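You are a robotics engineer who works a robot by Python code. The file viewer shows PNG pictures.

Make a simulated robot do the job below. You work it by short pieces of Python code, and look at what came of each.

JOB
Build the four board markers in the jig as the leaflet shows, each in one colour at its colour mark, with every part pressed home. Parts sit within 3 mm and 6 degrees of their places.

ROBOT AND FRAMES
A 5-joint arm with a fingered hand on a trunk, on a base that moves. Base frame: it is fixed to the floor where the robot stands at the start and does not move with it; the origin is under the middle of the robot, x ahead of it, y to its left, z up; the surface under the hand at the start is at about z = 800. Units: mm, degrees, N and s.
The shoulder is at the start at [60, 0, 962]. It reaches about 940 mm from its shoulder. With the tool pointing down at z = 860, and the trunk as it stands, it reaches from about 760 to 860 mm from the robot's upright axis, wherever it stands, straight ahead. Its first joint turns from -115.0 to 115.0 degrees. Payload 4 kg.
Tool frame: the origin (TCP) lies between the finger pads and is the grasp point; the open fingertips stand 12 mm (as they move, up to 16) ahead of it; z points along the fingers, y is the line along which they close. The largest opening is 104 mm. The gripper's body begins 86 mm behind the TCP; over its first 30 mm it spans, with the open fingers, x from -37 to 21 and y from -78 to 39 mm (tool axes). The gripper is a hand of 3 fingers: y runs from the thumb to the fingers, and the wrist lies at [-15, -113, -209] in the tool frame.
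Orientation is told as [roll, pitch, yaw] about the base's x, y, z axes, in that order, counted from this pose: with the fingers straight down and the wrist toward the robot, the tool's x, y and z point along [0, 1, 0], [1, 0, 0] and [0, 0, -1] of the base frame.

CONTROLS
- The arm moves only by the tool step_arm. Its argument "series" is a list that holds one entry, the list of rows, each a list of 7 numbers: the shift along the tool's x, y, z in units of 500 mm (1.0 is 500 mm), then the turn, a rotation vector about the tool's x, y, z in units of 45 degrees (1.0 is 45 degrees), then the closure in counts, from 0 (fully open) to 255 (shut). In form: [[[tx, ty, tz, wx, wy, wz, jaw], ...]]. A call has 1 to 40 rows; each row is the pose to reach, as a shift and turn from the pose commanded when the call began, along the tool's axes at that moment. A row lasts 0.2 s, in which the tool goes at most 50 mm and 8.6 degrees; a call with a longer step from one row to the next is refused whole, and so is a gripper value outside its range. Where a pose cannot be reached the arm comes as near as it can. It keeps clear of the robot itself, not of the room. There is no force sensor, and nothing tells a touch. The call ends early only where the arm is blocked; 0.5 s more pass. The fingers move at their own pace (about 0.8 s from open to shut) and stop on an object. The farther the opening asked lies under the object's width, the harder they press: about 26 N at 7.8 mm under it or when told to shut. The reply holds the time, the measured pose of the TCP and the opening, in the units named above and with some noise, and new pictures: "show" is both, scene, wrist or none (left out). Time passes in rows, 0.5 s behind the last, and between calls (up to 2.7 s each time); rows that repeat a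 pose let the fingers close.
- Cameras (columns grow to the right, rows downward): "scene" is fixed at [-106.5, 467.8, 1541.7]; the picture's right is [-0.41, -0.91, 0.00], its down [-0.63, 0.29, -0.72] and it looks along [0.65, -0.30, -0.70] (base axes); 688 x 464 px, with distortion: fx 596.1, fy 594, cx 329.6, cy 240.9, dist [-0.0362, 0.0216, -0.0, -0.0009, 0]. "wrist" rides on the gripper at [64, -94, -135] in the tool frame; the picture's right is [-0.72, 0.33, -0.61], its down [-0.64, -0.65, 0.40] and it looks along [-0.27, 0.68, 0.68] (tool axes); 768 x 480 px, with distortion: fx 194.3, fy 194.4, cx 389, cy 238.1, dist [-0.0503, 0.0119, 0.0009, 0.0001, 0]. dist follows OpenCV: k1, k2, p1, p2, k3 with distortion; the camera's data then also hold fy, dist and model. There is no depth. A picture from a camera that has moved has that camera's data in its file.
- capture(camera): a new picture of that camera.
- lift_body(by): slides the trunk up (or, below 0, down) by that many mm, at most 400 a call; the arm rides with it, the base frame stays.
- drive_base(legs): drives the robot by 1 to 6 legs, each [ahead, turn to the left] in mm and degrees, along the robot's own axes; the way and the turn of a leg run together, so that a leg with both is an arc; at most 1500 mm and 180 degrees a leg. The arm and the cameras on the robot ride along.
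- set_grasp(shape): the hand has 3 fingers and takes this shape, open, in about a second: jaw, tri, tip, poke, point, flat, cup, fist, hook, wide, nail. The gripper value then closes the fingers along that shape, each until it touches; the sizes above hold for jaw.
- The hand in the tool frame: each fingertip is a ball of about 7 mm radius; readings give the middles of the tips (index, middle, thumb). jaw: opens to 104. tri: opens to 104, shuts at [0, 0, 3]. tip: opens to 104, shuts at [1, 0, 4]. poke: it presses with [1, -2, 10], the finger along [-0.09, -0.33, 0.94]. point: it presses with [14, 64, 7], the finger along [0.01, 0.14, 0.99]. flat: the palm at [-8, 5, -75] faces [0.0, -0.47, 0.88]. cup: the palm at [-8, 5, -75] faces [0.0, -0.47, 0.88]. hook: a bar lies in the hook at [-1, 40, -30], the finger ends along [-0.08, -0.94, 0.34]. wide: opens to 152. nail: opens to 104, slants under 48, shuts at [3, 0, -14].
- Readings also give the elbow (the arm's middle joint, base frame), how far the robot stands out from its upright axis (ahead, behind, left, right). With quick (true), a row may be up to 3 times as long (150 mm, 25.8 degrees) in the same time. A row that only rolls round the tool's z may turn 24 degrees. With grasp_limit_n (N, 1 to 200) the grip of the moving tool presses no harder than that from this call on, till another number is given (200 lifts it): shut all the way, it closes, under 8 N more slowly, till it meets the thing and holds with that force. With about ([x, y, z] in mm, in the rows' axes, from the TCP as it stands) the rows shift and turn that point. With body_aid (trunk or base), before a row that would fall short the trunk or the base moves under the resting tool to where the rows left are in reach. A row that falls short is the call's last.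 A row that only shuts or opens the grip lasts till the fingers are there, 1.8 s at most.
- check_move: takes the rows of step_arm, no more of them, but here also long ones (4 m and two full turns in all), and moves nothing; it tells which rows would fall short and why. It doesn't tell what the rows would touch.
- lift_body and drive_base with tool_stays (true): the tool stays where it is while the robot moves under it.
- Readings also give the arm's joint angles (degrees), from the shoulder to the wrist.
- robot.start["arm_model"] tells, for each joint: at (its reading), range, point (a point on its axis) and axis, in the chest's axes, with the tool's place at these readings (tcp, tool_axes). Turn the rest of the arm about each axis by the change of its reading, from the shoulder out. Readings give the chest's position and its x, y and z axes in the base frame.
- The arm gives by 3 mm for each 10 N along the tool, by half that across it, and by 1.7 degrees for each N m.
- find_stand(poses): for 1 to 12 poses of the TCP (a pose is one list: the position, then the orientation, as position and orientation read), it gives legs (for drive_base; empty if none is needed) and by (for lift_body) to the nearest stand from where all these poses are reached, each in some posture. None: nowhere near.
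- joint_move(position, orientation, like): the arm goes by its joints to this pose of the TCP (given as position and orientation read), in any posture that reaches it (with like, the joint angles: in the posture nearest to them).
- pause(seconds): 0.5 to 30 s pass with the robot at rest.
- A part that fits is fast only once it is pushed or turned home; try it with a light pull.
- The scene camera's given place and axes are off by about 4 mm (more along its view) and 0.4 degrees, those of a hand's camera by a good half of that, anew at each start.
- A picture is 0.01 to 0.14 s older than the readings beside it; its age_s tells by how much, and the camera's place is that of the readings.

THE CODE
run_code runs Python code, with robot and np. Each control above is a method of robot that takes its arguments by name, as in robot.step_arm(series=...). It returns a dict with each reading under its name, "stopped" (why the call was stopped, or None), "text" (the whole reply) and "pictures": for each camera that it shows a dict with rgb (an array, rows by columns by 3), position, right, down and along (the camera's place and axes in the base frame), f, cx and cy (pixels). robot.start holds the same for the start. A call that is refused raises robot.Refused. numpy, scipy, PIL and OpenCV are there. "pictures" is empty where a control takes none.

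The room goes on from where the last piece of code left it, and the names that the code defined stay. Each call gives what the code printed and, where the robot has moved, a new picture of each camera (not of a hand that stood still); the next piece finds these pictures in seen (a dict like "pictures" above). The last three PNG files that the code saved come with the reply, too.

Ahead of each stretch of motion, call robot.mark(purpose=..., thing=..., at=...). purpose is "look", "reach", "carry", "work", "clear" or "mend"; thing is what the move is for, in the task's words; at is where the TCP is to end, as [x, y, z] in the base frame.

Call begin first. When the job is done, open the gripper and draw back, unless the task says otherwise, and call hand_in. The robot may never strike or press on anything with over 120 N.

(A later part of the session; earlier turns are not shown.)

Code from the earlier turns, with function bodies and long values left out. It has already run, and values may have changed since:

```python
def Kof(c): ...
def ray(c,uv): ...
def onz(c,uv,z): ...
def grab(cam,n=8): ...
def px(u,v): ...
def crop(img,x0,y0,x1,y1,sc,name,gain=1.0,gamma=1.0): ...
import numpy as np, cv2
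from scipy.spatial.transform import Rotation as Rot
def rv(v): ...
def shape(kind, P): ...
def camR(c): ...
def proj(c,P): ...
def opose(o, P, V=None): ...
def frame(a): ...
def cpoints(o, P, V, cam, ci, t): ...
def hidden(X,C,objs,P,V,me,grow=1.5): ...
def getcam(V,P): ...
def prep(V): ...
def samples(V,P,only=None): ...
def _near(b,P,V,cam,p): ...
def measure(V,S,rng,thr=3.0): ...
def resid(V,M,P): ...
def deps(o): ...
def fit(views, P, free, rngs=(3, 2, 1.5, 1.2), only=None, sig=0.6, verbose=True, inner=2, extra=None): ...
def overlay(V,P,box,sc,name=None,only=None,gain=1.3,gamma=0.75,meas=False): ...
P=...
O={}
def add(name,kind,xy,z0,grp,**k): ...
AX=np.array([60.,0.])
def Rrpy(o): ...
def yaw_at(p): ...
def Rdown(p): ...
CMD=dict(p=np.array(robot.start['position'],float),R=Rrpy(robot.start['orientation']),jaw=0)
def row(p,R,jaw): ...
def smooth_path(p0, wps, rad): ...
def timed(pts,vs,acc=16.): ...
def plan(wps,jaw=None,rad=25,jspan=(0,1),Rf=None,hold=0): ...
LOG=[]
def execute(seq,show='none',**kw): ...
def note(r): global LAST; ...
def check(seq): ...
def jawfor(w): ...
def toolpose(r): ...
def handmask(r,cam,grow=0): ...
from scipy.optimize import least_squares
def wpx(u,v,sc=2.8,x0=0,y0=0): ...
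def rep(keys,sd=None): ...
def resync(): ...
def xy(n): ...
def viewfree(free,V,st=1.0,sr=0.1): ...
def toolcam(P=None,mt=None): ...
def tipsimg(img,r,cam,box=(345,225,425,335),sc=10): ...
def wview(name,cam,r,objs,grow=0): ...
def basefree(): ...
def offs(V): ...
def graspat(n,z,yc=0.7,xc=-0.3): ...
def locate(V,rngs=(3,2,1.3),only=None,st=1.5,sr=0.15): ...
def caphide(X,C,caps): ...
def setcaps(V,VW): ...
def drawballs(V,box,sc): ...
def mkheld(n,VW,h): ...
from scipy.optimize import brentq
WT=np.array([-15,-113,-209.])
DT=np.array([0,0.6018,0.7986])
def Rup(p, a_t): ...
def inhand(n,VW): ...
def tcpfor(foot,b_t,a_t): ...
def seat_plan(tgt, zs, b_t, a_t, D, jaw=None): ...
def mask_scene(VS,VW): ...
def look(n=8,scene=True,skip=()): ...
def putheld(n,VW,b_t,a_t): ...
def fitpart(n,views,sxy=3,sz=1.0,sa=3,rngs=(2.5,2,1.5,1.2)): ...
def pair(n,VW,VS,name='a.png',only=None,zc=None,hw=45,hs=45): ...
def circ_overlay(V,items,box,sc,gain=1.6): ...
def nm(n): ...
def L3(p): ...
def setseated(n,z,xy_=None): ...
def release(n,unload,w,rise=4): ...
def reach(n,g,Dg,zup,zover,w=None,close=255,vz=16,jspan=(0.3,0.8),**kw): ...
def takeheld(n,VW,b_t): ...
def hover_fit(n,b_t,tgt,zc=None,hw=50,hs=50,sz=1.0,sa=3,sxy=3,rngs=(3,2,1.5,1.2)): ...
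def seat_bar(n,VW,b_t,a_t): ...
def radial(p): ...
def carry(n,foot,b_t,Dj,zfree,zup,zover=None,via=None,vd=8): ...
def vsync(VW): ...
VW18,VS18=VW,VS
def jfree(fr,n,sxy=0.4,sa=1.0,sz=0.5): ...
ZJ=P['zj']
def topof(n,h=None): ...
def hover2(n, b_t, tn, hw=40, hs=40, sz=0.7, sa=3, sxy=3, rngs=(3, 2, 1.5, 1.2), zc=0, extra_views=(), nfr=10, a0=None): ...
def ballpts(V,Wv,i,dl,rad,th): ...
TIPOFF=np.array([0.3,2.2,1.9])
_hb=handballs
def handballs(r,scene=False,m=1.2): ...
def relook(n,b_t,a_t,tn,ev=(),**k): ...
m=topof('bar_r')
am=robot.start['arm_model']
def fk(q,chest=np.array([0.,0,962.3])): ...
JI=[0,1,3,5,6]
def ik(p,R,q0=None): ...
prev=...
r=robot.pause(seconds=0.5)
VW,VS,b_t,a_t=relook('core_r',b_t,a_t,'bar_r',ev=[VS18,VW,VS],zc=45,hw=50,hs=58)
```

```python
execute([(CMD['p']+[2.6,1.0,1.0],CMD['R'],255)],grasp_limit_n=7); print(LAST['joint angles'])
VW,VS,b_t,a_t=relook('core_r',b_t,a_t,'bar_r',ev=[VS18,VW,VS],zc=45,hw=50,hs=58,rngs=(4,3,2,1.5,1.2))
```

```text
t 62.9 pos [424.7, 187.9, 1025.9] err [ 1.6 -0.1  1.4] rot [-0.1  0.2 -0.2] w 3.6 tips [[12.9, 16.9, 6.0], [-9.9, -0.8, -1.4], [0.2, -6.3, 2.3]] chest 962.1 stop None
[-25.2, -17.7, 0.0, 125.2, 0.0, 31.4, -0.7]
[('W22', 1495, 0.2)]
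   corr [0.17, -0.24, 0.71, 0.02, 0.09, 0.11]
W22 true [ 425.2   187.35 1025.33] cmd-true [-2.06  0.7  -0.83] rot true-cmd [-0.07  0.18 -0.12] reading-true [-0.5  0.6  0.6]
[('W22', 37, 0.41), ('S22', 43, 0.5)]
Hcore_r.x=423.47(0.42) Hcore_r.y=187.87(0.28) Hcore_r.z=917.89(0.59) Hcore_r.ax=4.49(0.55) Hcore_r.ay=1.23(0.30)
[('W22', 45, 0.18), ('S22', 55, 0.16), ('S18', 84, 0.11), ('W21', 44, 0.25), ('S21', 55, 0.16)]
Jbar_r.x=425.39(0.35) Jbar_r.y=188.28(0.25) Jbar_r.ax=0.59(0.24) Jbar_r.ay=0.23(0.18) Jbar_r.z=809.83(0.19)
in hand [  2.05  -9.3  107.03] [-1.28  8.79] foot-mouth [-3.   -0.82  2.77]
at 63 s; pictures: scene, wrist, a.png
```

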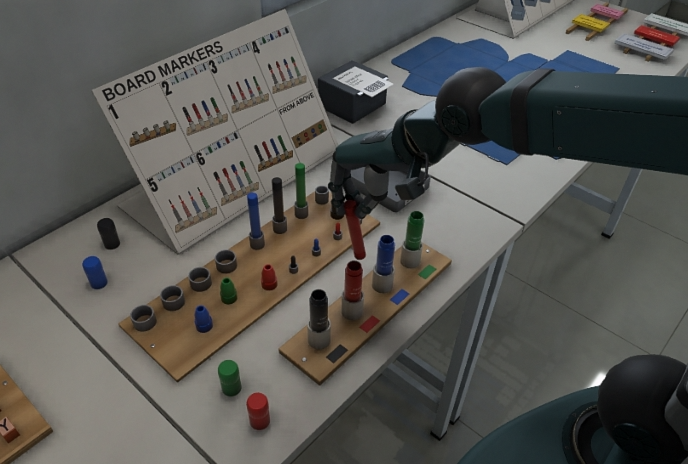

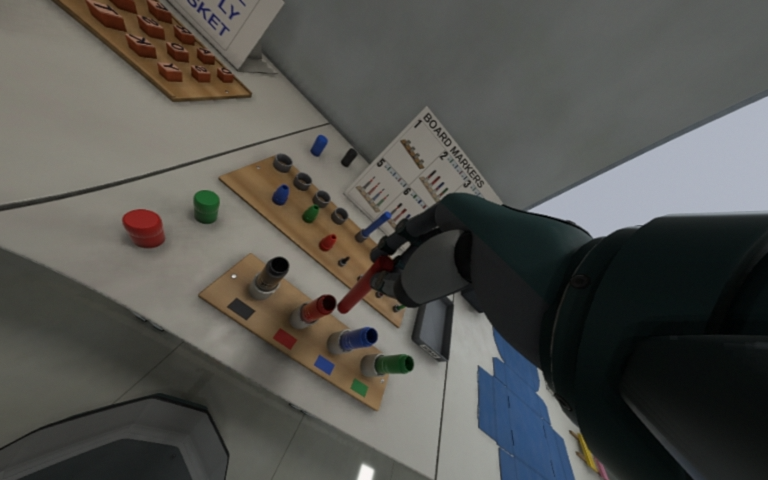

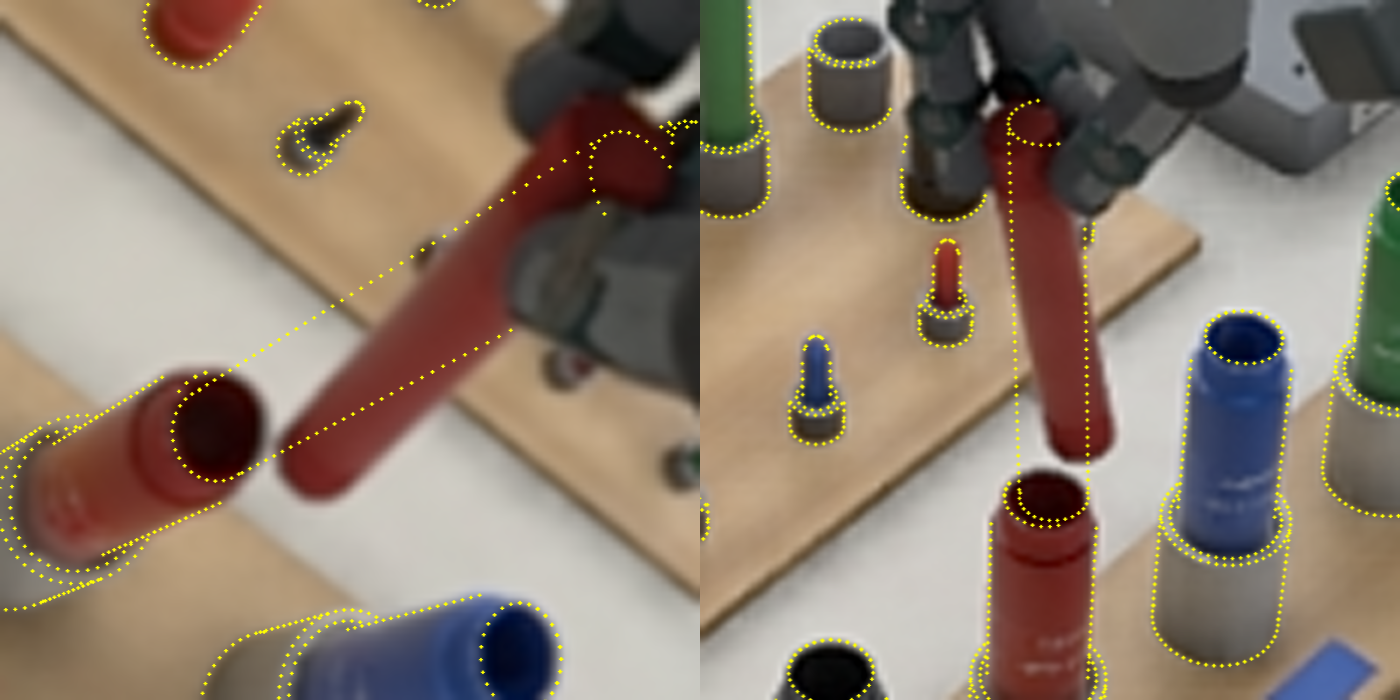

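```python
def tri(obs):
    A=np.zeros((3,3)); b=np.zeros(3)
    for cam,uv in obs:
        d=ray(cam,uv)[0]; M=np.eye(3)-np.outer(d,d); A+=M; b+=M@cam['position']
    return np.linalg.solve(A,b)
VWo,VSo=VW,VS
O['core_r']['gone']=True; VW,VS=look(n=10); O['core_r'].pop('gone')
print('changed',np.abs(VW['cam']['rgb']-VWo['cam']['rgb'])[250:320,330:400].max(),np.abs(VS['cam']['rgb']-VSo['cam']['rgb'])[195:265,335:375].max())
foot=tri([(getcam(VW,P),(345,306)),(getcam(VS,P),(360,254))]); top=tri([(getcam(VW,P),(386,263)),(getcam(VS,P),(350.5,204))]); print(foot,top,np.linalg.norm(top-foot))
a=(top-foot)/np.linalg.norm(top-foot); i='Hcore_r'; foot=top-a*112.4
P[i+'.x'],P[i+'.y'],P[i+'.z']=foot; P[i+'.ax'],P[i+'.ay']=np.degrees(np.arctan2(a[:2],a[2]))
for V_ in(VW,VS): V_['objs'].append(dict(O['core_r']))
fitpart('core_r',[VW,VS],sxy=5,sz=5,sa=5,rngs=(4,3,2,1.5,1.2)); b_t,a_t=inhand('core_r',VW); print(b_t,a_t,b_t+a_t*112.4)
pair('core_r',VW,VS,zc=55,hw=45,hs=50)
crop(VW['cam']['rgb'],350,225,430,310,12,'b.png',2.0,0.7); crop(VS['cam']['rgb'],322,170,392,235,14,'c.png',1.8,0.7)
```

```text
[('W23', 1501, 0.19)]
   corr [0.17, -0.25, 0.7, 0.03, 0.09, 0.11]
W23 true [ 425.2   187.33 1025.32] cmd-true [-2.06  0.72 -0.82] rot true-cmd [-0.06  0.18 -0.12] reading-true [-0.5  0.6  0.6]
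changed 7.900000000000006 1.200000000000001
[440.02588422 172.73518562 919.36678733] [ 430.99932835  195.92495417 1031.28946659] 114.65570290516905
[('W23', 106, 0.15), ('S23', 97, 0.15)]
Hcore_r.x=437.57(0.30) Hcore_r.y=173.69(0.16) Hcore_r.z=919.50(0.44) Hcore_r.ax=-2.16(0.24) Hcore_r.ay=11.61(0.13)
[-16.86114674  -2.69856765 106.04561546] [ 0.18959793  0.12703713 -0.97360885] [ 4.44966113 11.58040624 -3.3880191 ]
at 63 s; pictures: a.png, b.png, c.png
```

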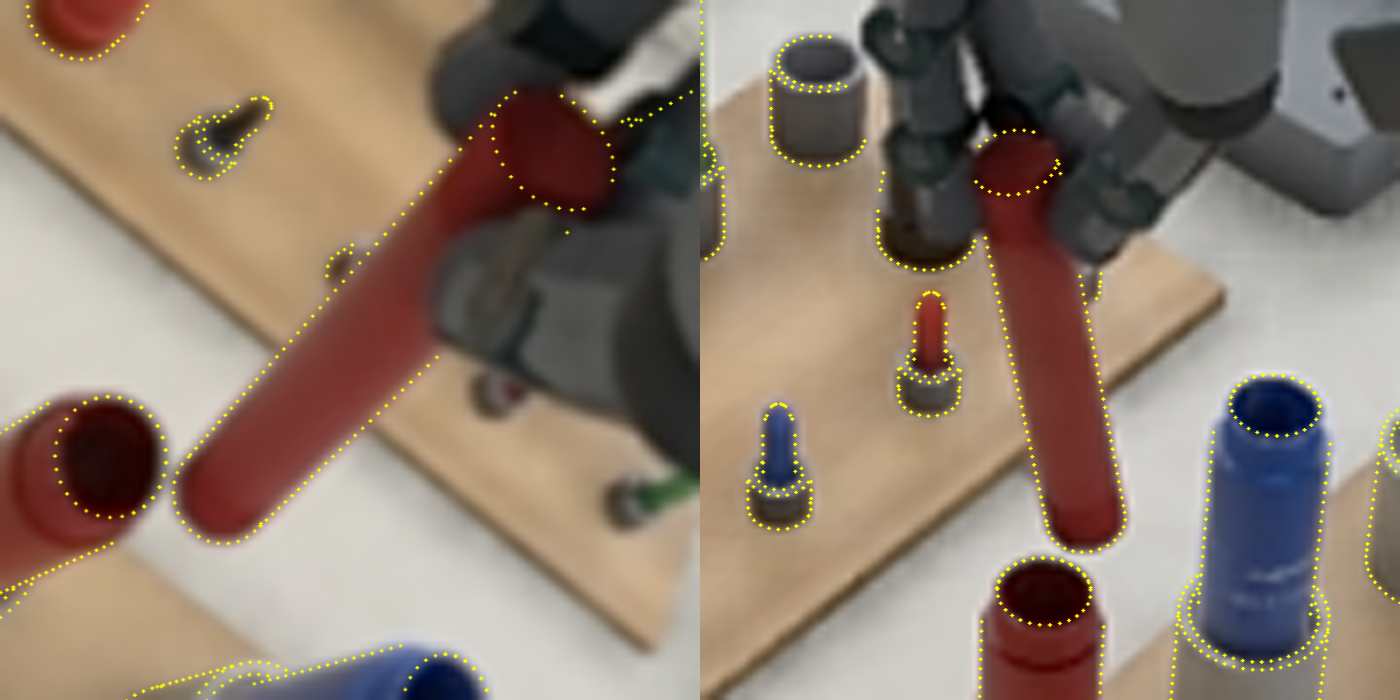

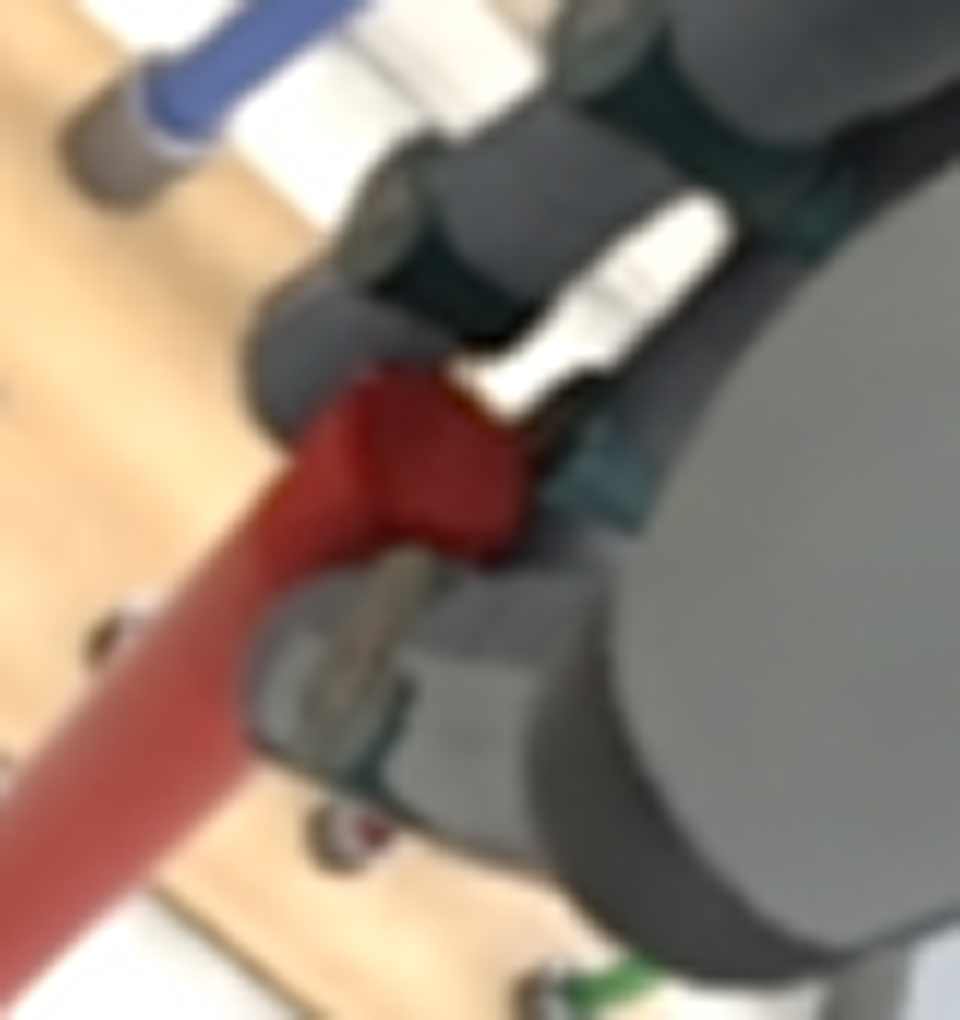

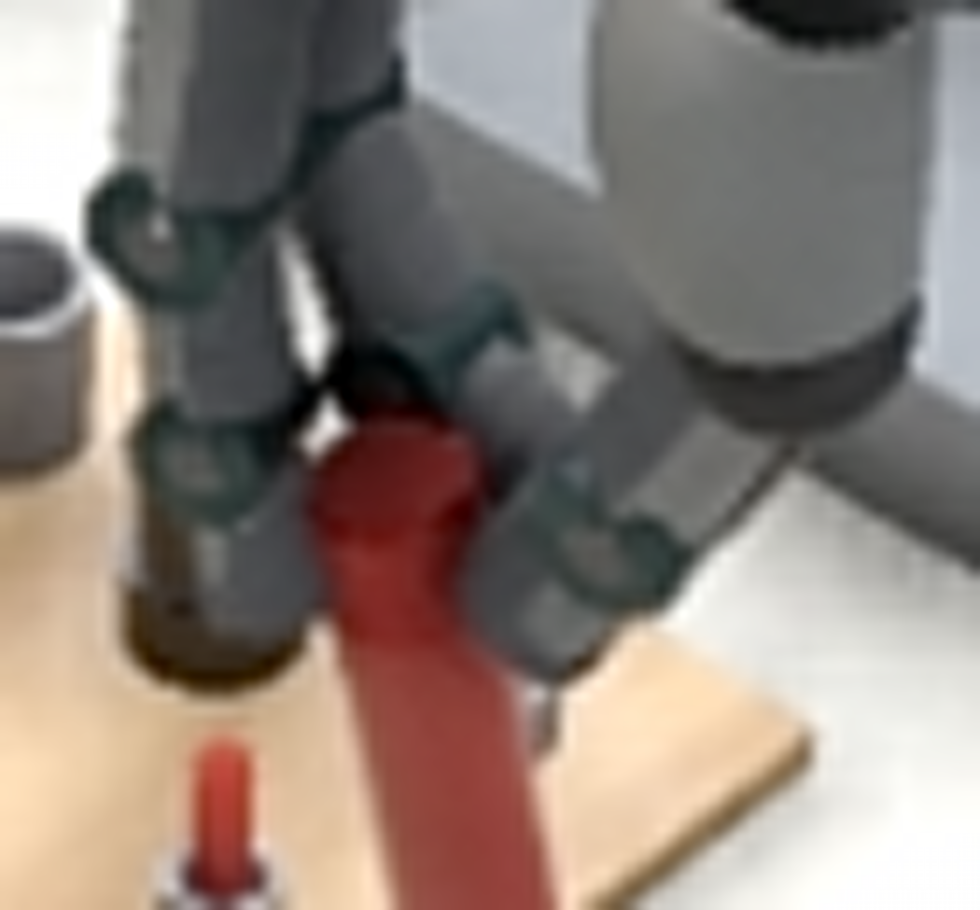

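```python
def proj_manifold(R,foot,b_t):
    # keep R's tilt relative to the arm's plane, find the yaw that the arm can take
    def f(y):
        Q=rv([0,0,y])@R; p=foot-Q@b_t; w=(p+Q@WT)[:2]-AX; d=(Q@DT)[:2]; return w[0]*d[1]-w[1]*d[0]
    Q=rv([0,0,brentq(f,-40,40)])@R; return foot-Q@b_t,Q
m=topof('bar_r'); rad=radial(m); tan=np.array([-rad[1],rad[0],0])
Rn=rv(tan*1.2)@CMD['R']
p1,R1=proj_manifold(Rn,m+[0,0,4.0]+VW['D'],b_t)
print(ik(CMD['p'],CMD['R']).round(1),ik(p1,R1).round(1),p1-CMD['p'])
robot.mark(purpose='mend',thing=nm('core_r'),at=L3(p1))
pm=(CMD['p']+p1*2)/3; Rm=Rot.from_matrix([CMD['R'],R1,R1]).mean().as_matrix()
execute([(pm,Rm,255),(p1,R1,255)],grasp_limit_n=4); print(LAST['joint angles'])
VW,VS,b_t,a_t=relook('core_r',b_t,a_t,'bar_r',ev=[VS18,VW,VS],zc=45,hw=50,hs=58,rngs=(4,3,2,1.5,1.2))
```

```text
[-25.3 -18.  125.6  31.1  -0.7] [-27.9 -17.5 124.9  32.6  -0.7] [-9.77733729 15.53342884 -0.30090651]
t 63.8 pos [413.5, 202.4, 1025.3] err [ 0.1 -1.2  1.1] rot [ 0.1  0.1 -0.3] w 0.8 tips [[11.9, 15.2, 7.0], [-9.6, 0.2, -0.4], [0.4, -7.1, 3.2]] chest 962.1 stop None
[-27.7, -17.5, 0.0, 124.6, 0.0, 32.9, -0.5]
[('W24', 1388, 0.2)]
   corr [-0.73, 0.56, 0.6, 0.02, 0.07, 0.06]
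W24 true [ 414.15  202.44 1025.78] cmd-true [-0.79  1.15 -1.59] rot true-cmd [ 0.1   0.14 -0.28] reading-true [-0.7 -0.  -0.5]
[('W24', 93, 0.19), ('S24', 88, 0.27)]
Hcore_r.x=425.21(0.40) Hcore_r.y=186.90(0.18) Hcore_r.z=918.76(0.44) Hcore_r.ax=-1.32(0.36) Hcore_r.ay=12.48(0.17)
[('W24', 48, 0.19), ('S24', 56, 0.18), ('S18', 83, 0.11), ('W23', 48, 0.19), ('S23', 57, 0.18)]
Jbar_r.x=425.41(0.35) Jbar_r.y=188.35(0.25) Jbar_r.ax=0.65(0.23) Jbar_r.ay=0.13(0.18) Jbar_r.z=809.73(0.19)
in hand [-18.05  -3.4  107.14] [11.04  7.75] foot-mouth [-1.39 -1.69  3.74]
at 64 s; pictures: scene, wrist, a.png
```

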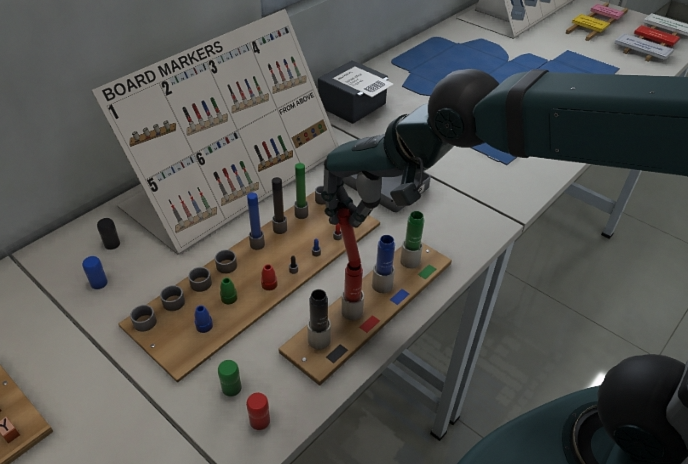

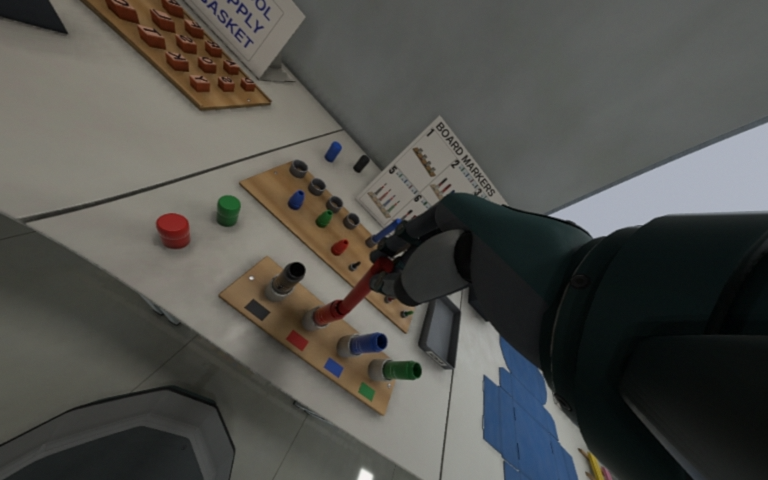

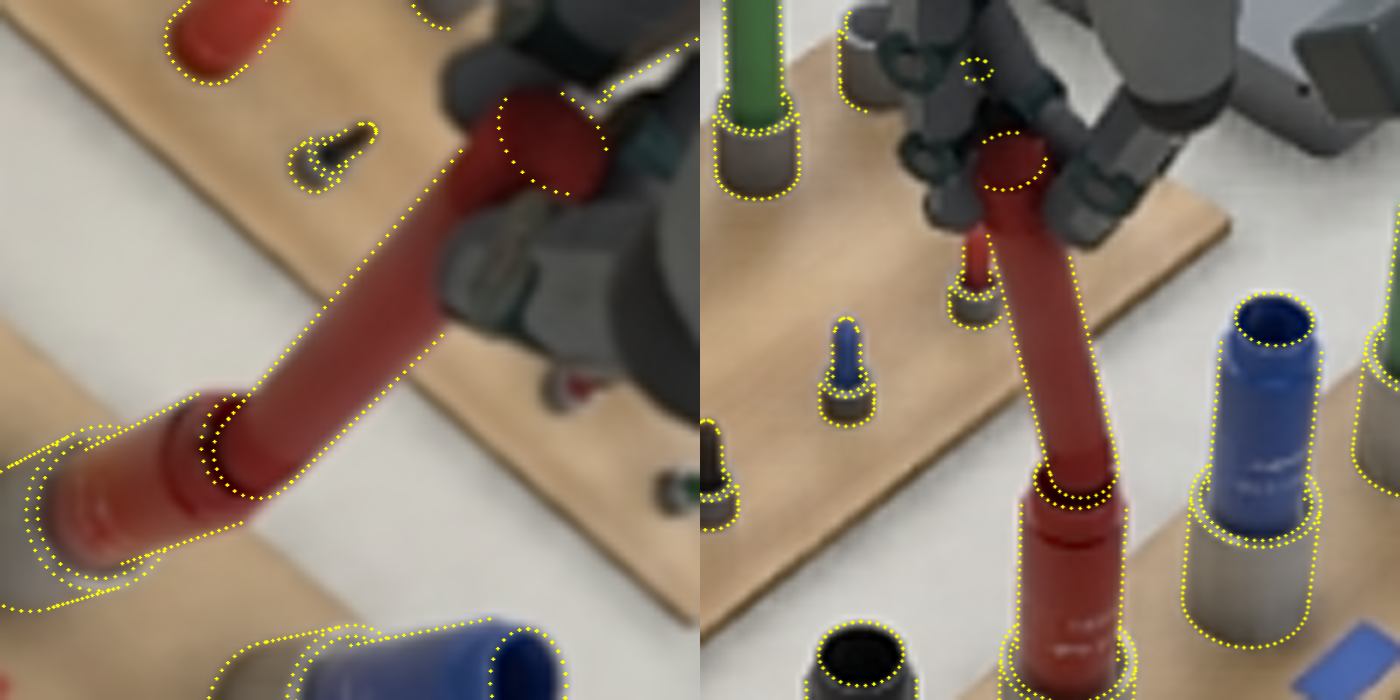

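```python
def jfree(fr,n,sxy=0.4,sa=1.0,sz=0.5):
    i=O[n]['id']; c=xy('cup_'+n.split('_')[1])
    fr.update({i+'.x':(c[0],sxy),i+'.y':(c[1],sxy),i+'.ax':(0,sa),i+'.ay':(0,sa),i+'.z':(ZJ,sz)}); return fr
m=np.array([426.3,188.6,915.3]); seq=[]
for d in[(0.0,0.3,2.4),(0,-0.1,-1.2),(0,-0.6,-5)]:
    p,R=proj_manifold(CMD['R'],m+d+VW['D'],b_t); seq.append((p,R,255))
execute(seq); print(LAST['joint angles'])
VW,VS,b_t,a_t=relook('core_r',b_t,a_t,'bar_r',ev=[],zc=45,hw=50,hs=58,rngs=(4,3,2,1.5,1.2),sz=2)
```

```text
t 64.9 pos [414.8, 203.5, 1017.9] err [ 0.4 -1.2  2.2] rot [ 0.1  0.1 -0.3] w 0.4 tips [[11.6, 16.9, 6.6], [-9.6, 0.2, -0.4], [0.4, -7.1, 3.2]] chest 962.1 stop None
[-27.8, -16.9, 0.0, 125.4, 0.0, 31.5, -0.4]
[('W25', 1392, 0.2)]
   corr [-0.15, -0.34, 0.61, 0.12, 0.16, 0.1]
W25 true [ 415.42  203.23 1017.58] cmd-true [-0.98  1.44 -1.85] rot true-cmd [ 0.19  0.24 -0.3 ] reading-true [-0.6  0.3  0.3]
[('W25', 73, 0.11), ('S25', 74, 0.15)]
Hcore_r.x=428.09(0.64) Hcore_r.y=188.72(0.27) Hcore_r.z=909.95(0.79) Hcore_r.ax=-2.20(0.65) Hcore_r.ay=12.19(0.19)
[('W25', 52, 0.16), ('S25', 50, 0.2)]
Jbar_r.x=425.54(0.37) Jbar_r.y=188.67(0.31) Jbar_r.ax=1.04(0.33) Jbar_r.ay=0.25(0.23) Jbar_r.z=810.12(0.20)
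in hand [-17.92  -1.55 107.86] [11.2   6.87] foot-mouth [ 0.64 -0.4  -5.45]
at 65 s; pictures: scene, wrist, a.png
```

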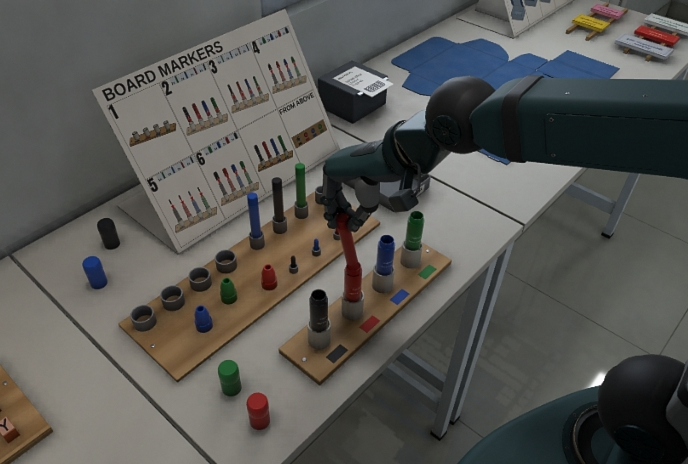

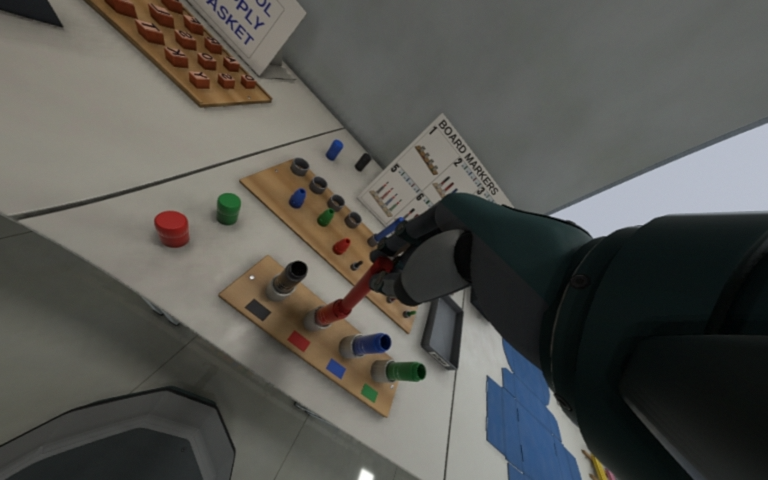

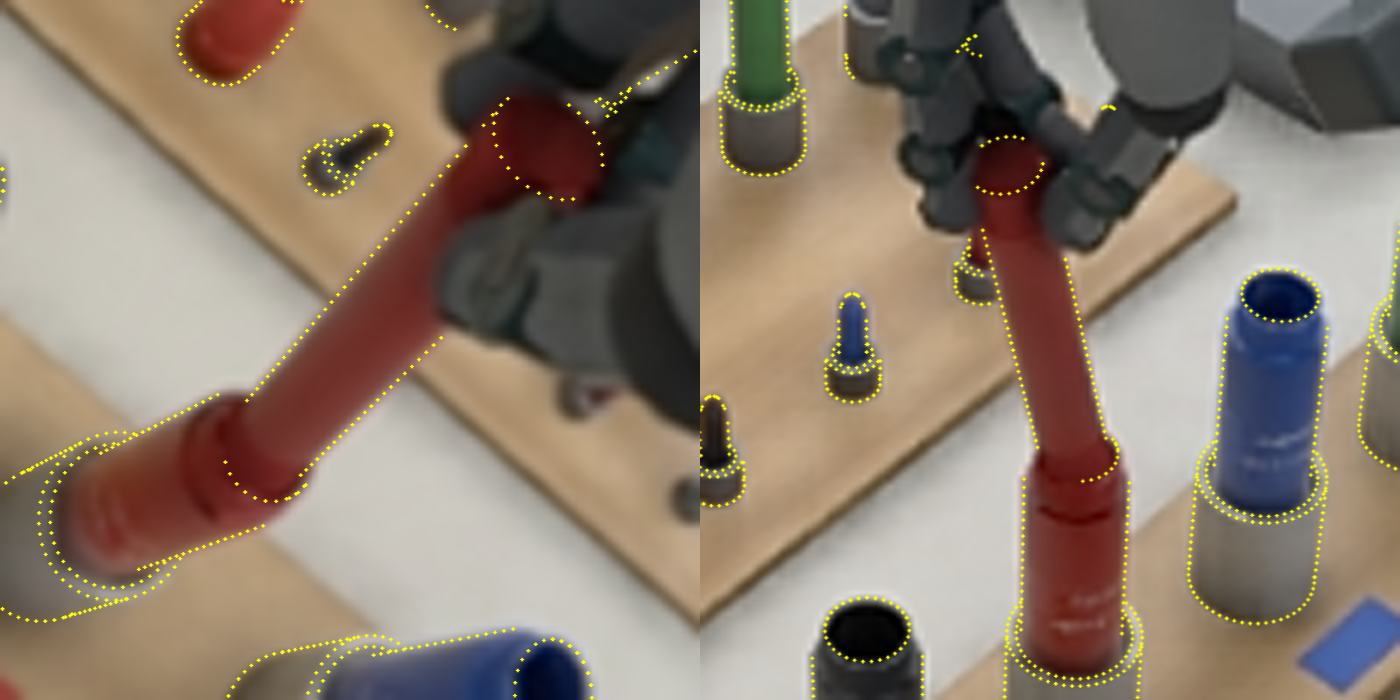

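```python
G=b_t+a_t*103; foot=opose(O['core_r'],P)[0]; g0=CMD['p']+CMD['R']@G-VW['D']; print(G,g0)
m=np.array([426.3,188.6,915.3]); seq=[]
R0=CMD['R'].copy(); Rd=Rdown(CMD['p'])
for f,depth in[(0.3,6.5),(0.65,9),(0.92,14),(1,22),(1,34)]:
    h=(g0[:2]-m[:2])*(1-f); g=np.r_[m[:2]+h,m[2]-depth+np.sqrt(103**2-h@h)]
    Ri=Rot.from_matrix([R0,Rd]).mean(weights=[1-f+1e-9,f]).as_matrix()
    p,R=proj_manifold(Ri,g+VW['D'],G); seq.append((p,R,255)); print(p.round(1),ik(p,R).round(1))
execute(seq); print(LAST['joint angles'])
a_t=np.array([0,0,-1.]); b_t=G-a_t*103
VW,VS,b_t,a_t=relook('core_r',b_t,a_t,'bar_r',ev=[],zc=65,hw=50,hs=58,rngs=(4,3,2,1.5,1.2),sz=3)
```

```text
[ 2.21009228 10.80123084  7.60040293] [ 424.22267414  210.46579945 1010.55234277]
[ 415.   198.3 1016. ] [-27.1 -16.9 125.4  32.4  -0.5]
[ 415.8  190.9 1014.6] [-26.1 -16.8 125.2  33.5  -0.3]
[ 416.3  185.2 1010. ] [-25.3 -16.5 125.4  33.8  -0.1]
[ 416.5  183.5 1002.1] [-25.1 -16.2 126.4  32.8  -0. ]
[416.5 183.5 990.1] [-25.1 -15.6 127.9  30.7  -0. ]
t 66.4 pos [416.8, 183.9, 992.6] err [0.3 0.4 2.5] rot [ 0.4 -0.1 -0.3] w 0.2 tips [[11.4, 16.3, 6.9], [-9.2, 0.7, 0.9], [-0.6, -8.1, 3.2]] chest 962.1 stop None
[-25.1, -15.7, 0.0, 127.8, 0.0, 30.6, 0.5]
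[('W26', 1413, 0.21)]
   corr [0.09, 0.13, 1.21, 0.06, 0.1, 0.08]
W26 true [416.89 184.4  991.66] cmd-true [-0.42 -0.95 -1.61] rot true-cmd [ 0.39 -0.1  -0.29] reading-true [-0.1 -0.5  0.9]
[('W26', 51, 0.15), ('S26', 56, 0.09)]
Hcore_r.x=424.84(1.31) Hcore_r.y=187.55(0.46) Hcore_r.z=881.66(0.92) Hcore_r.ax=0.09(1.07) Hcore_r.ay=1.91(0.38)
[('W26', 44, 0.16), ('S26', 46, 0.14)]
Jbar_r.x=425.28(0.37) Jbar_r.y=188.39(0.30) Jbar_r.ax=-0.11(0.37) Jbar_r.ay=-0.44(0.22) Jbar_r.z=810.14(0.20)
in hand [ -0.51   8.53 110.  ] [1.7  0.89] foot-mouth [ -0.24  -0.02 -33.77]
at 66 s; pictures: scene, wrist, a.png
```

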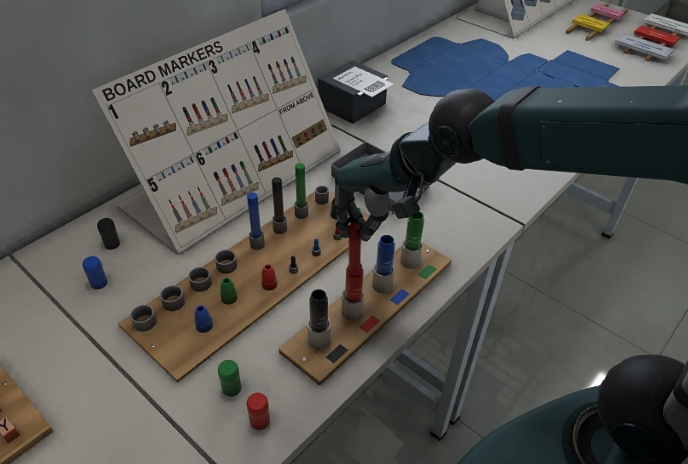

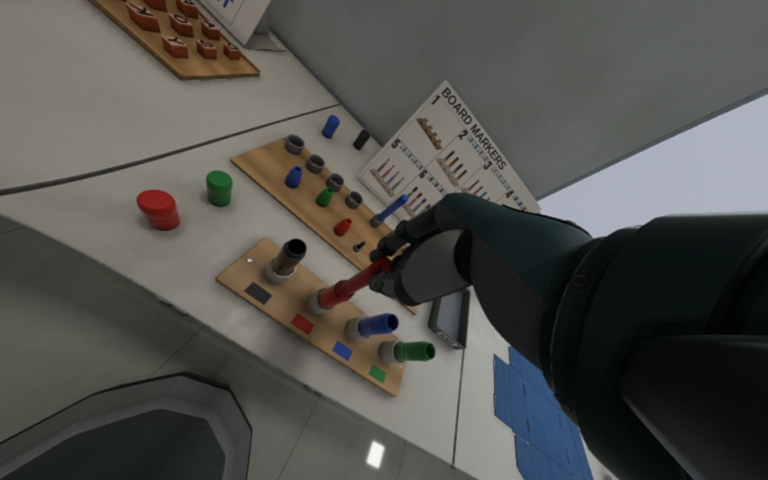

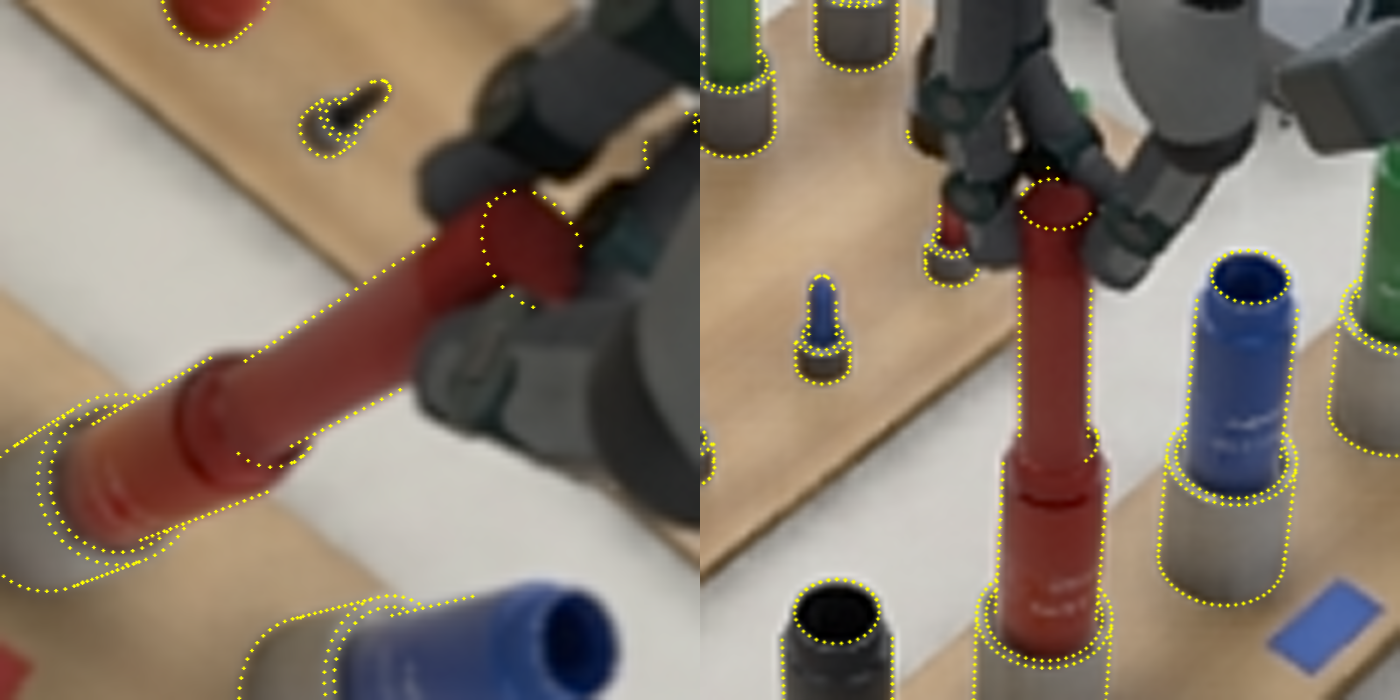

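```python
robot.mark(purpose='work',thing=nm('core_r'),at=[416,182,932])
G=b_t+a_t*103; seq=[]
for k,z in enumerate([980,966,952,941,935,932]):
    p,R=proj_manifold(Rdown(CMD['p']),np.r_[425.8,188.5,z-G[2]]+VW['D'],G); seq.append((p,R,255))
execute(seq)
VW,VS,b_t,a_t=relook('core_r',G-np.array([0,0,-103.]),np.array([0,0,-1.]),'bar_r',ev=[],zc=100,hw=40,hs=40,rngs=(3,2,1.5,1.2),sz=3,sa=0.5)
```

```text
t 68.6 pos [418.6, 181.9, 932.2] err [1.4 0.9 1.8] rot [ 0.2 -0.1 -0.1] w 2.1 tips [[12.8, 15.7, 6.8], [-9.2, 0.7, 0.9], [0.1, -8.1, 2.1]] chest 962.1 stop None
[('W27', 1581, 0.2)]
   corr [-0.78, 0.01, 0.39, 0.07, 0.07, 0.18]
W27 true [418.49 181.3  931.16] cmd-true [-1.26 -0.28 -0.77] rot true-cmd [ 0.18 -0.11 -0.02] reading-true [0.1 0.6 1. ]
[('W27', 23, 0.13), ('S27', 19, 0.34)]
Hcore_r.x=425.32(1.42) Hcore_r.y=188.63(1.00) Hcore_r.z=821.67(1.26) Hcore_r.ax=-0.07(0.48) Hcore_r.ay=0.03(0.47)
[('W27', 40, 0.13), ('S27', 40, 0.11)]
Jbar_r.x=425.33(0.37) Jbar_r.y=188.31(0.30) Jbar_r.ax=0.35(0.42) Jbar_r.ay=-0.51(0.25) Jbar_r.z=810.15(0.20)
in hand [  3.81   9.27 109.49] [ 0.05 -0.05] foot-mouth [ -0.65   1.26 -93.76]
at 69 s; pictures: scene, wrist, a.png
```

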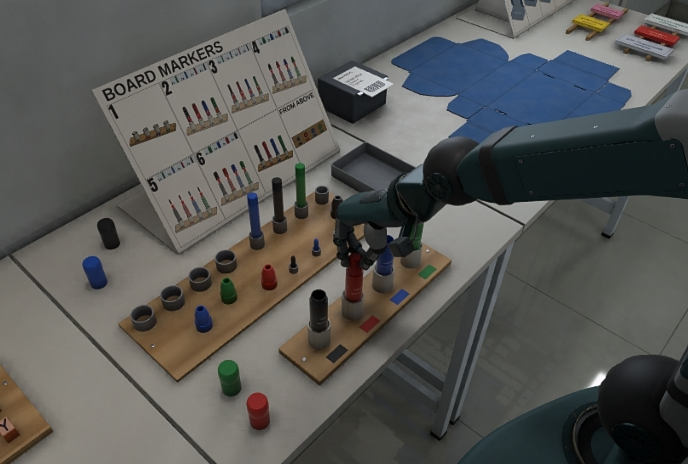

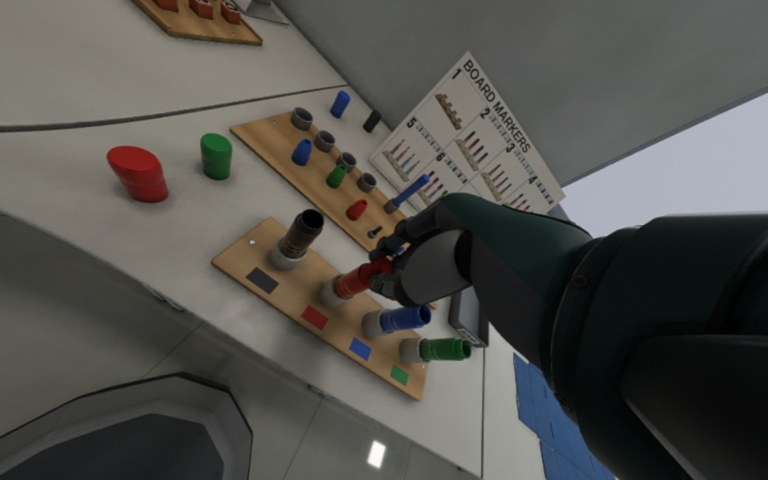

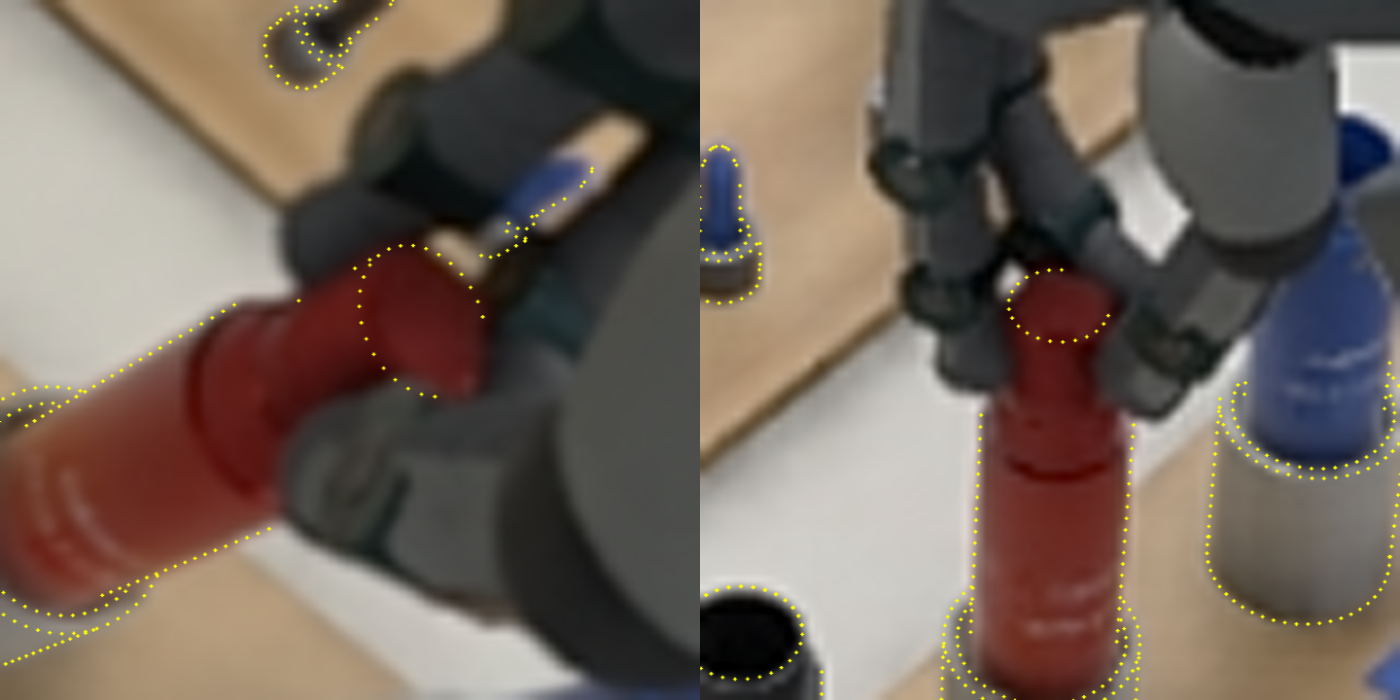

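```python
robot.mark(purpose='clear',thing=nm('core_r'),at=[423,187,940])
j=jawfor(38); D=VW['D']
p=tcpfor(np.r_[425.6,188.4,941],np.array([0.3,2.8,0]),np.array([0,0,-1.]))+D
execute([(CMD['p'],CMD['R'],j),(p,Rdown(p),j)])
setseated('core_r',814); O['core_r']['gone']=True; VW,VS=look(n=10); O['core_r'].pop('gone')
for V_ in(VW,VS): V_['objs'].append(dict(O['core_r']))
pair('core_r',VW,VS,zc=105,hw=35,hs=35)
```

```text
t 71.0 pos [423.9, 186.7, 942.5] err [2.  0.  2.3] rot [ 0.1 -0.  -0.4] w 38.1 tips [[9.2, 25.4, 3.5], [-9.3, 25.8, 3.7], [0.7, -26.9, 2.6]] chest 962.1 stop None
[('W28', 1520, 0.19)]
   corr [-0.67, 0.95, 0.98, 0.25, 0.1, 0.09]
W28 true [424.09 185.82 941.93] cmd-true [-2.16  0.84 -1.7 ] rot true-cmd [ 0.22  0.06 -0.25] reading-true [-0.2  0.9  0.6]
at 71 s; pictures: scene, wrist, a.png
```

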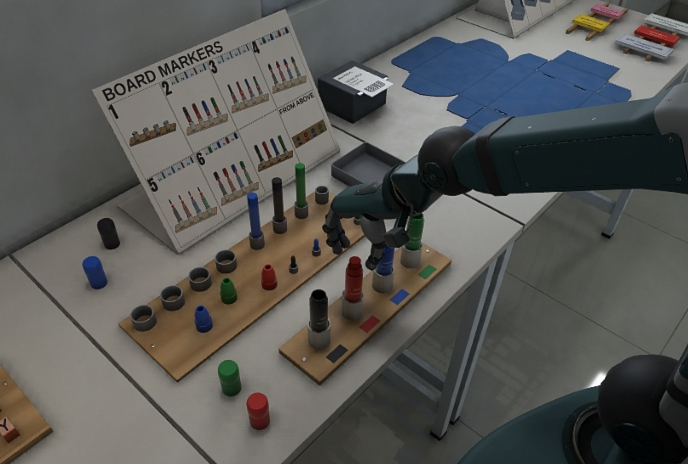

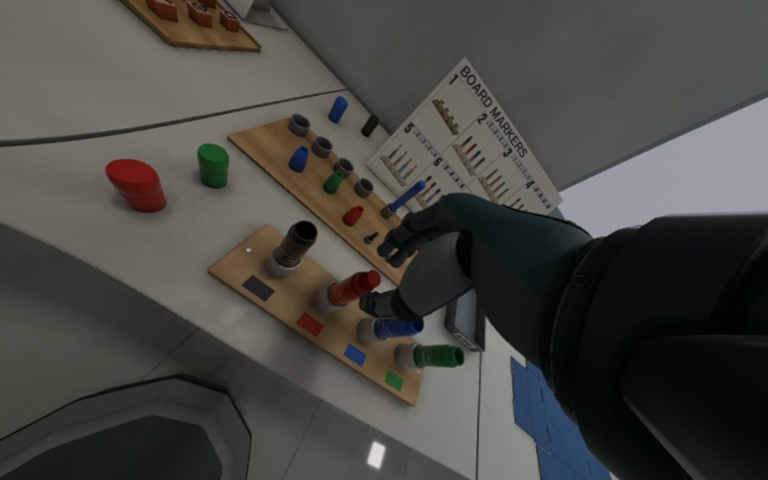

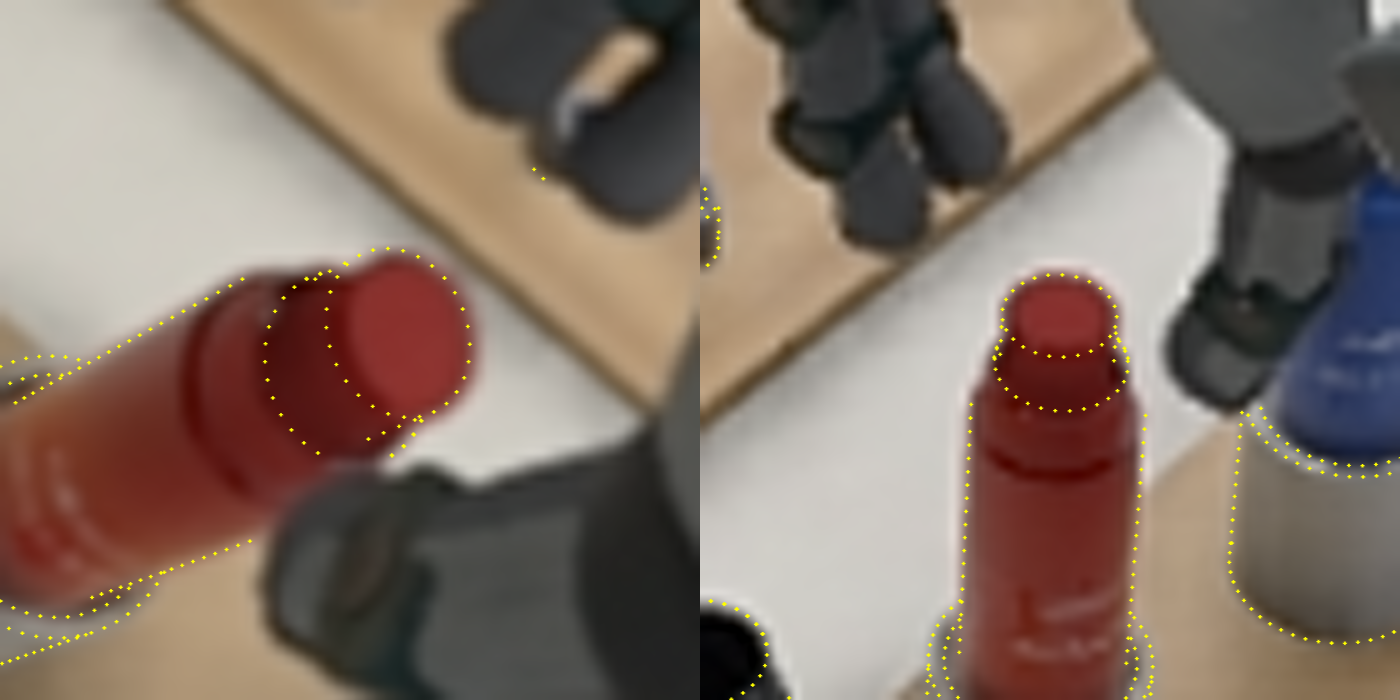

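```python
def fitstack(c,n,views,rngs=(2.5,2,1.5,1.2),sz=3,slop=0.4):
    # part n riding on barrel c: same axis within slop
    b='bar_'+c; fr=jfree({},b,sxy=0.4,sa=1.0,sz=0.1); i=O[n]['id']
    fr.update({i+'.x':(None,3),i+'.y':(None,3),i+'.z':(None,sz),i+'.ax':(None,3),i+'.ay':(None,3)})
    def ex(P):
        pb,ab=opose(O[b],P); p,a=opose(O[n],P); out=[]
        for h in(0,P[O[n]['kind']+'.H']):
            q=p+a*h-pb; out+=list((q-ab*(q@ab))[:2]/slop)
        return out
    sd=fit(views,P,fr,rngs=rngs,only=[b,n],extra=ex); rep(fr,sd); print('foot above barrel foot %.2f'%(P[i+'.z']-P[O[b]['id']+'.z']),'top',topof(n).round(2))
P['Jcore_r.z']=815.5
fitstack('r','core_r',[VW,VS]); pair('core_r',VW,VS,zc=105,hw=35,hs=35,name='b.png')
t0=topof('core_r'); D=VW['D']
robot.mark(purpose='work',thing=nm('core_r'),at=L3(t0+[-3,-2,10]))
PC=np.array([0.3,4.1,12.2]); up=np.array([0,0,-1.])
seq=[]
for dz,j in[(4,150),(4,255),(4,255),(0,255),(-3.5,255),(-7,255)]:
    p=tcpfor(t0+[0,0,dz],PC,up)+D; seq.append((p,Rdown(p),max(j,CMD['jaw'])))
execute(seq,grasp_limit_n=200)
VWp,VSp=look(n=10,skip=['core_r']); print('deflection',(D-VWp['D']).round(2),'tcp above old top',VWp['_pt'][2]-t0[2]); pair('core_r',VWp,VSp,zc=105,hw=35,hs=35)
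```

```text
[('W28', 86, 0.13), ('S28', 92, 0.17)]
Jbar_r.x=425.37(0.37) Jbar_r.y=188.30(0.26) Jbar_r.ax=0.49(0.27) Jbar_r.ay=-0.33(0.18) Jbar_r.z=810.14(0.10) Jcore_r.x=425.40(0.52) Jcore_r.y=188.29(0.46) Jcore_r.z=813.48(0.54) Jcore_r.ax=0.47(0.36) Jcore_r.ay=-0.35(0.26)
foot above barrel foot 3.34 top [426.31 187.61 925.9 ]
t 73.8 pos [421.4, 186.9, 938.1] err [0.8 0.5 8.7] rot [ 0.4 -0.4 -0.3] w 0.3 tips [[5.2, -3.6, 1.0], [-9.7, -5.9, -2.7], [-1.6, 15.3, -5.9]] chest 962.8 stop None
[('W29', 1635, 0.2)]
   corr [0.34, -1.03, -0.77, 0.18, 0.06, 0.11]
W29 true [422.96 186.49 936.87] cmd-true [-2.39 -0.05 -7.46] rot true-cmd [ 0.47 -0.22 -0.34] reading-true [-1.6  0.4  1.2]
deflection [0.23 0.88 5.77] tcp above old top 10.967367879824565
at 74 s; pictures: scene, wrist, b.png, a.png
```

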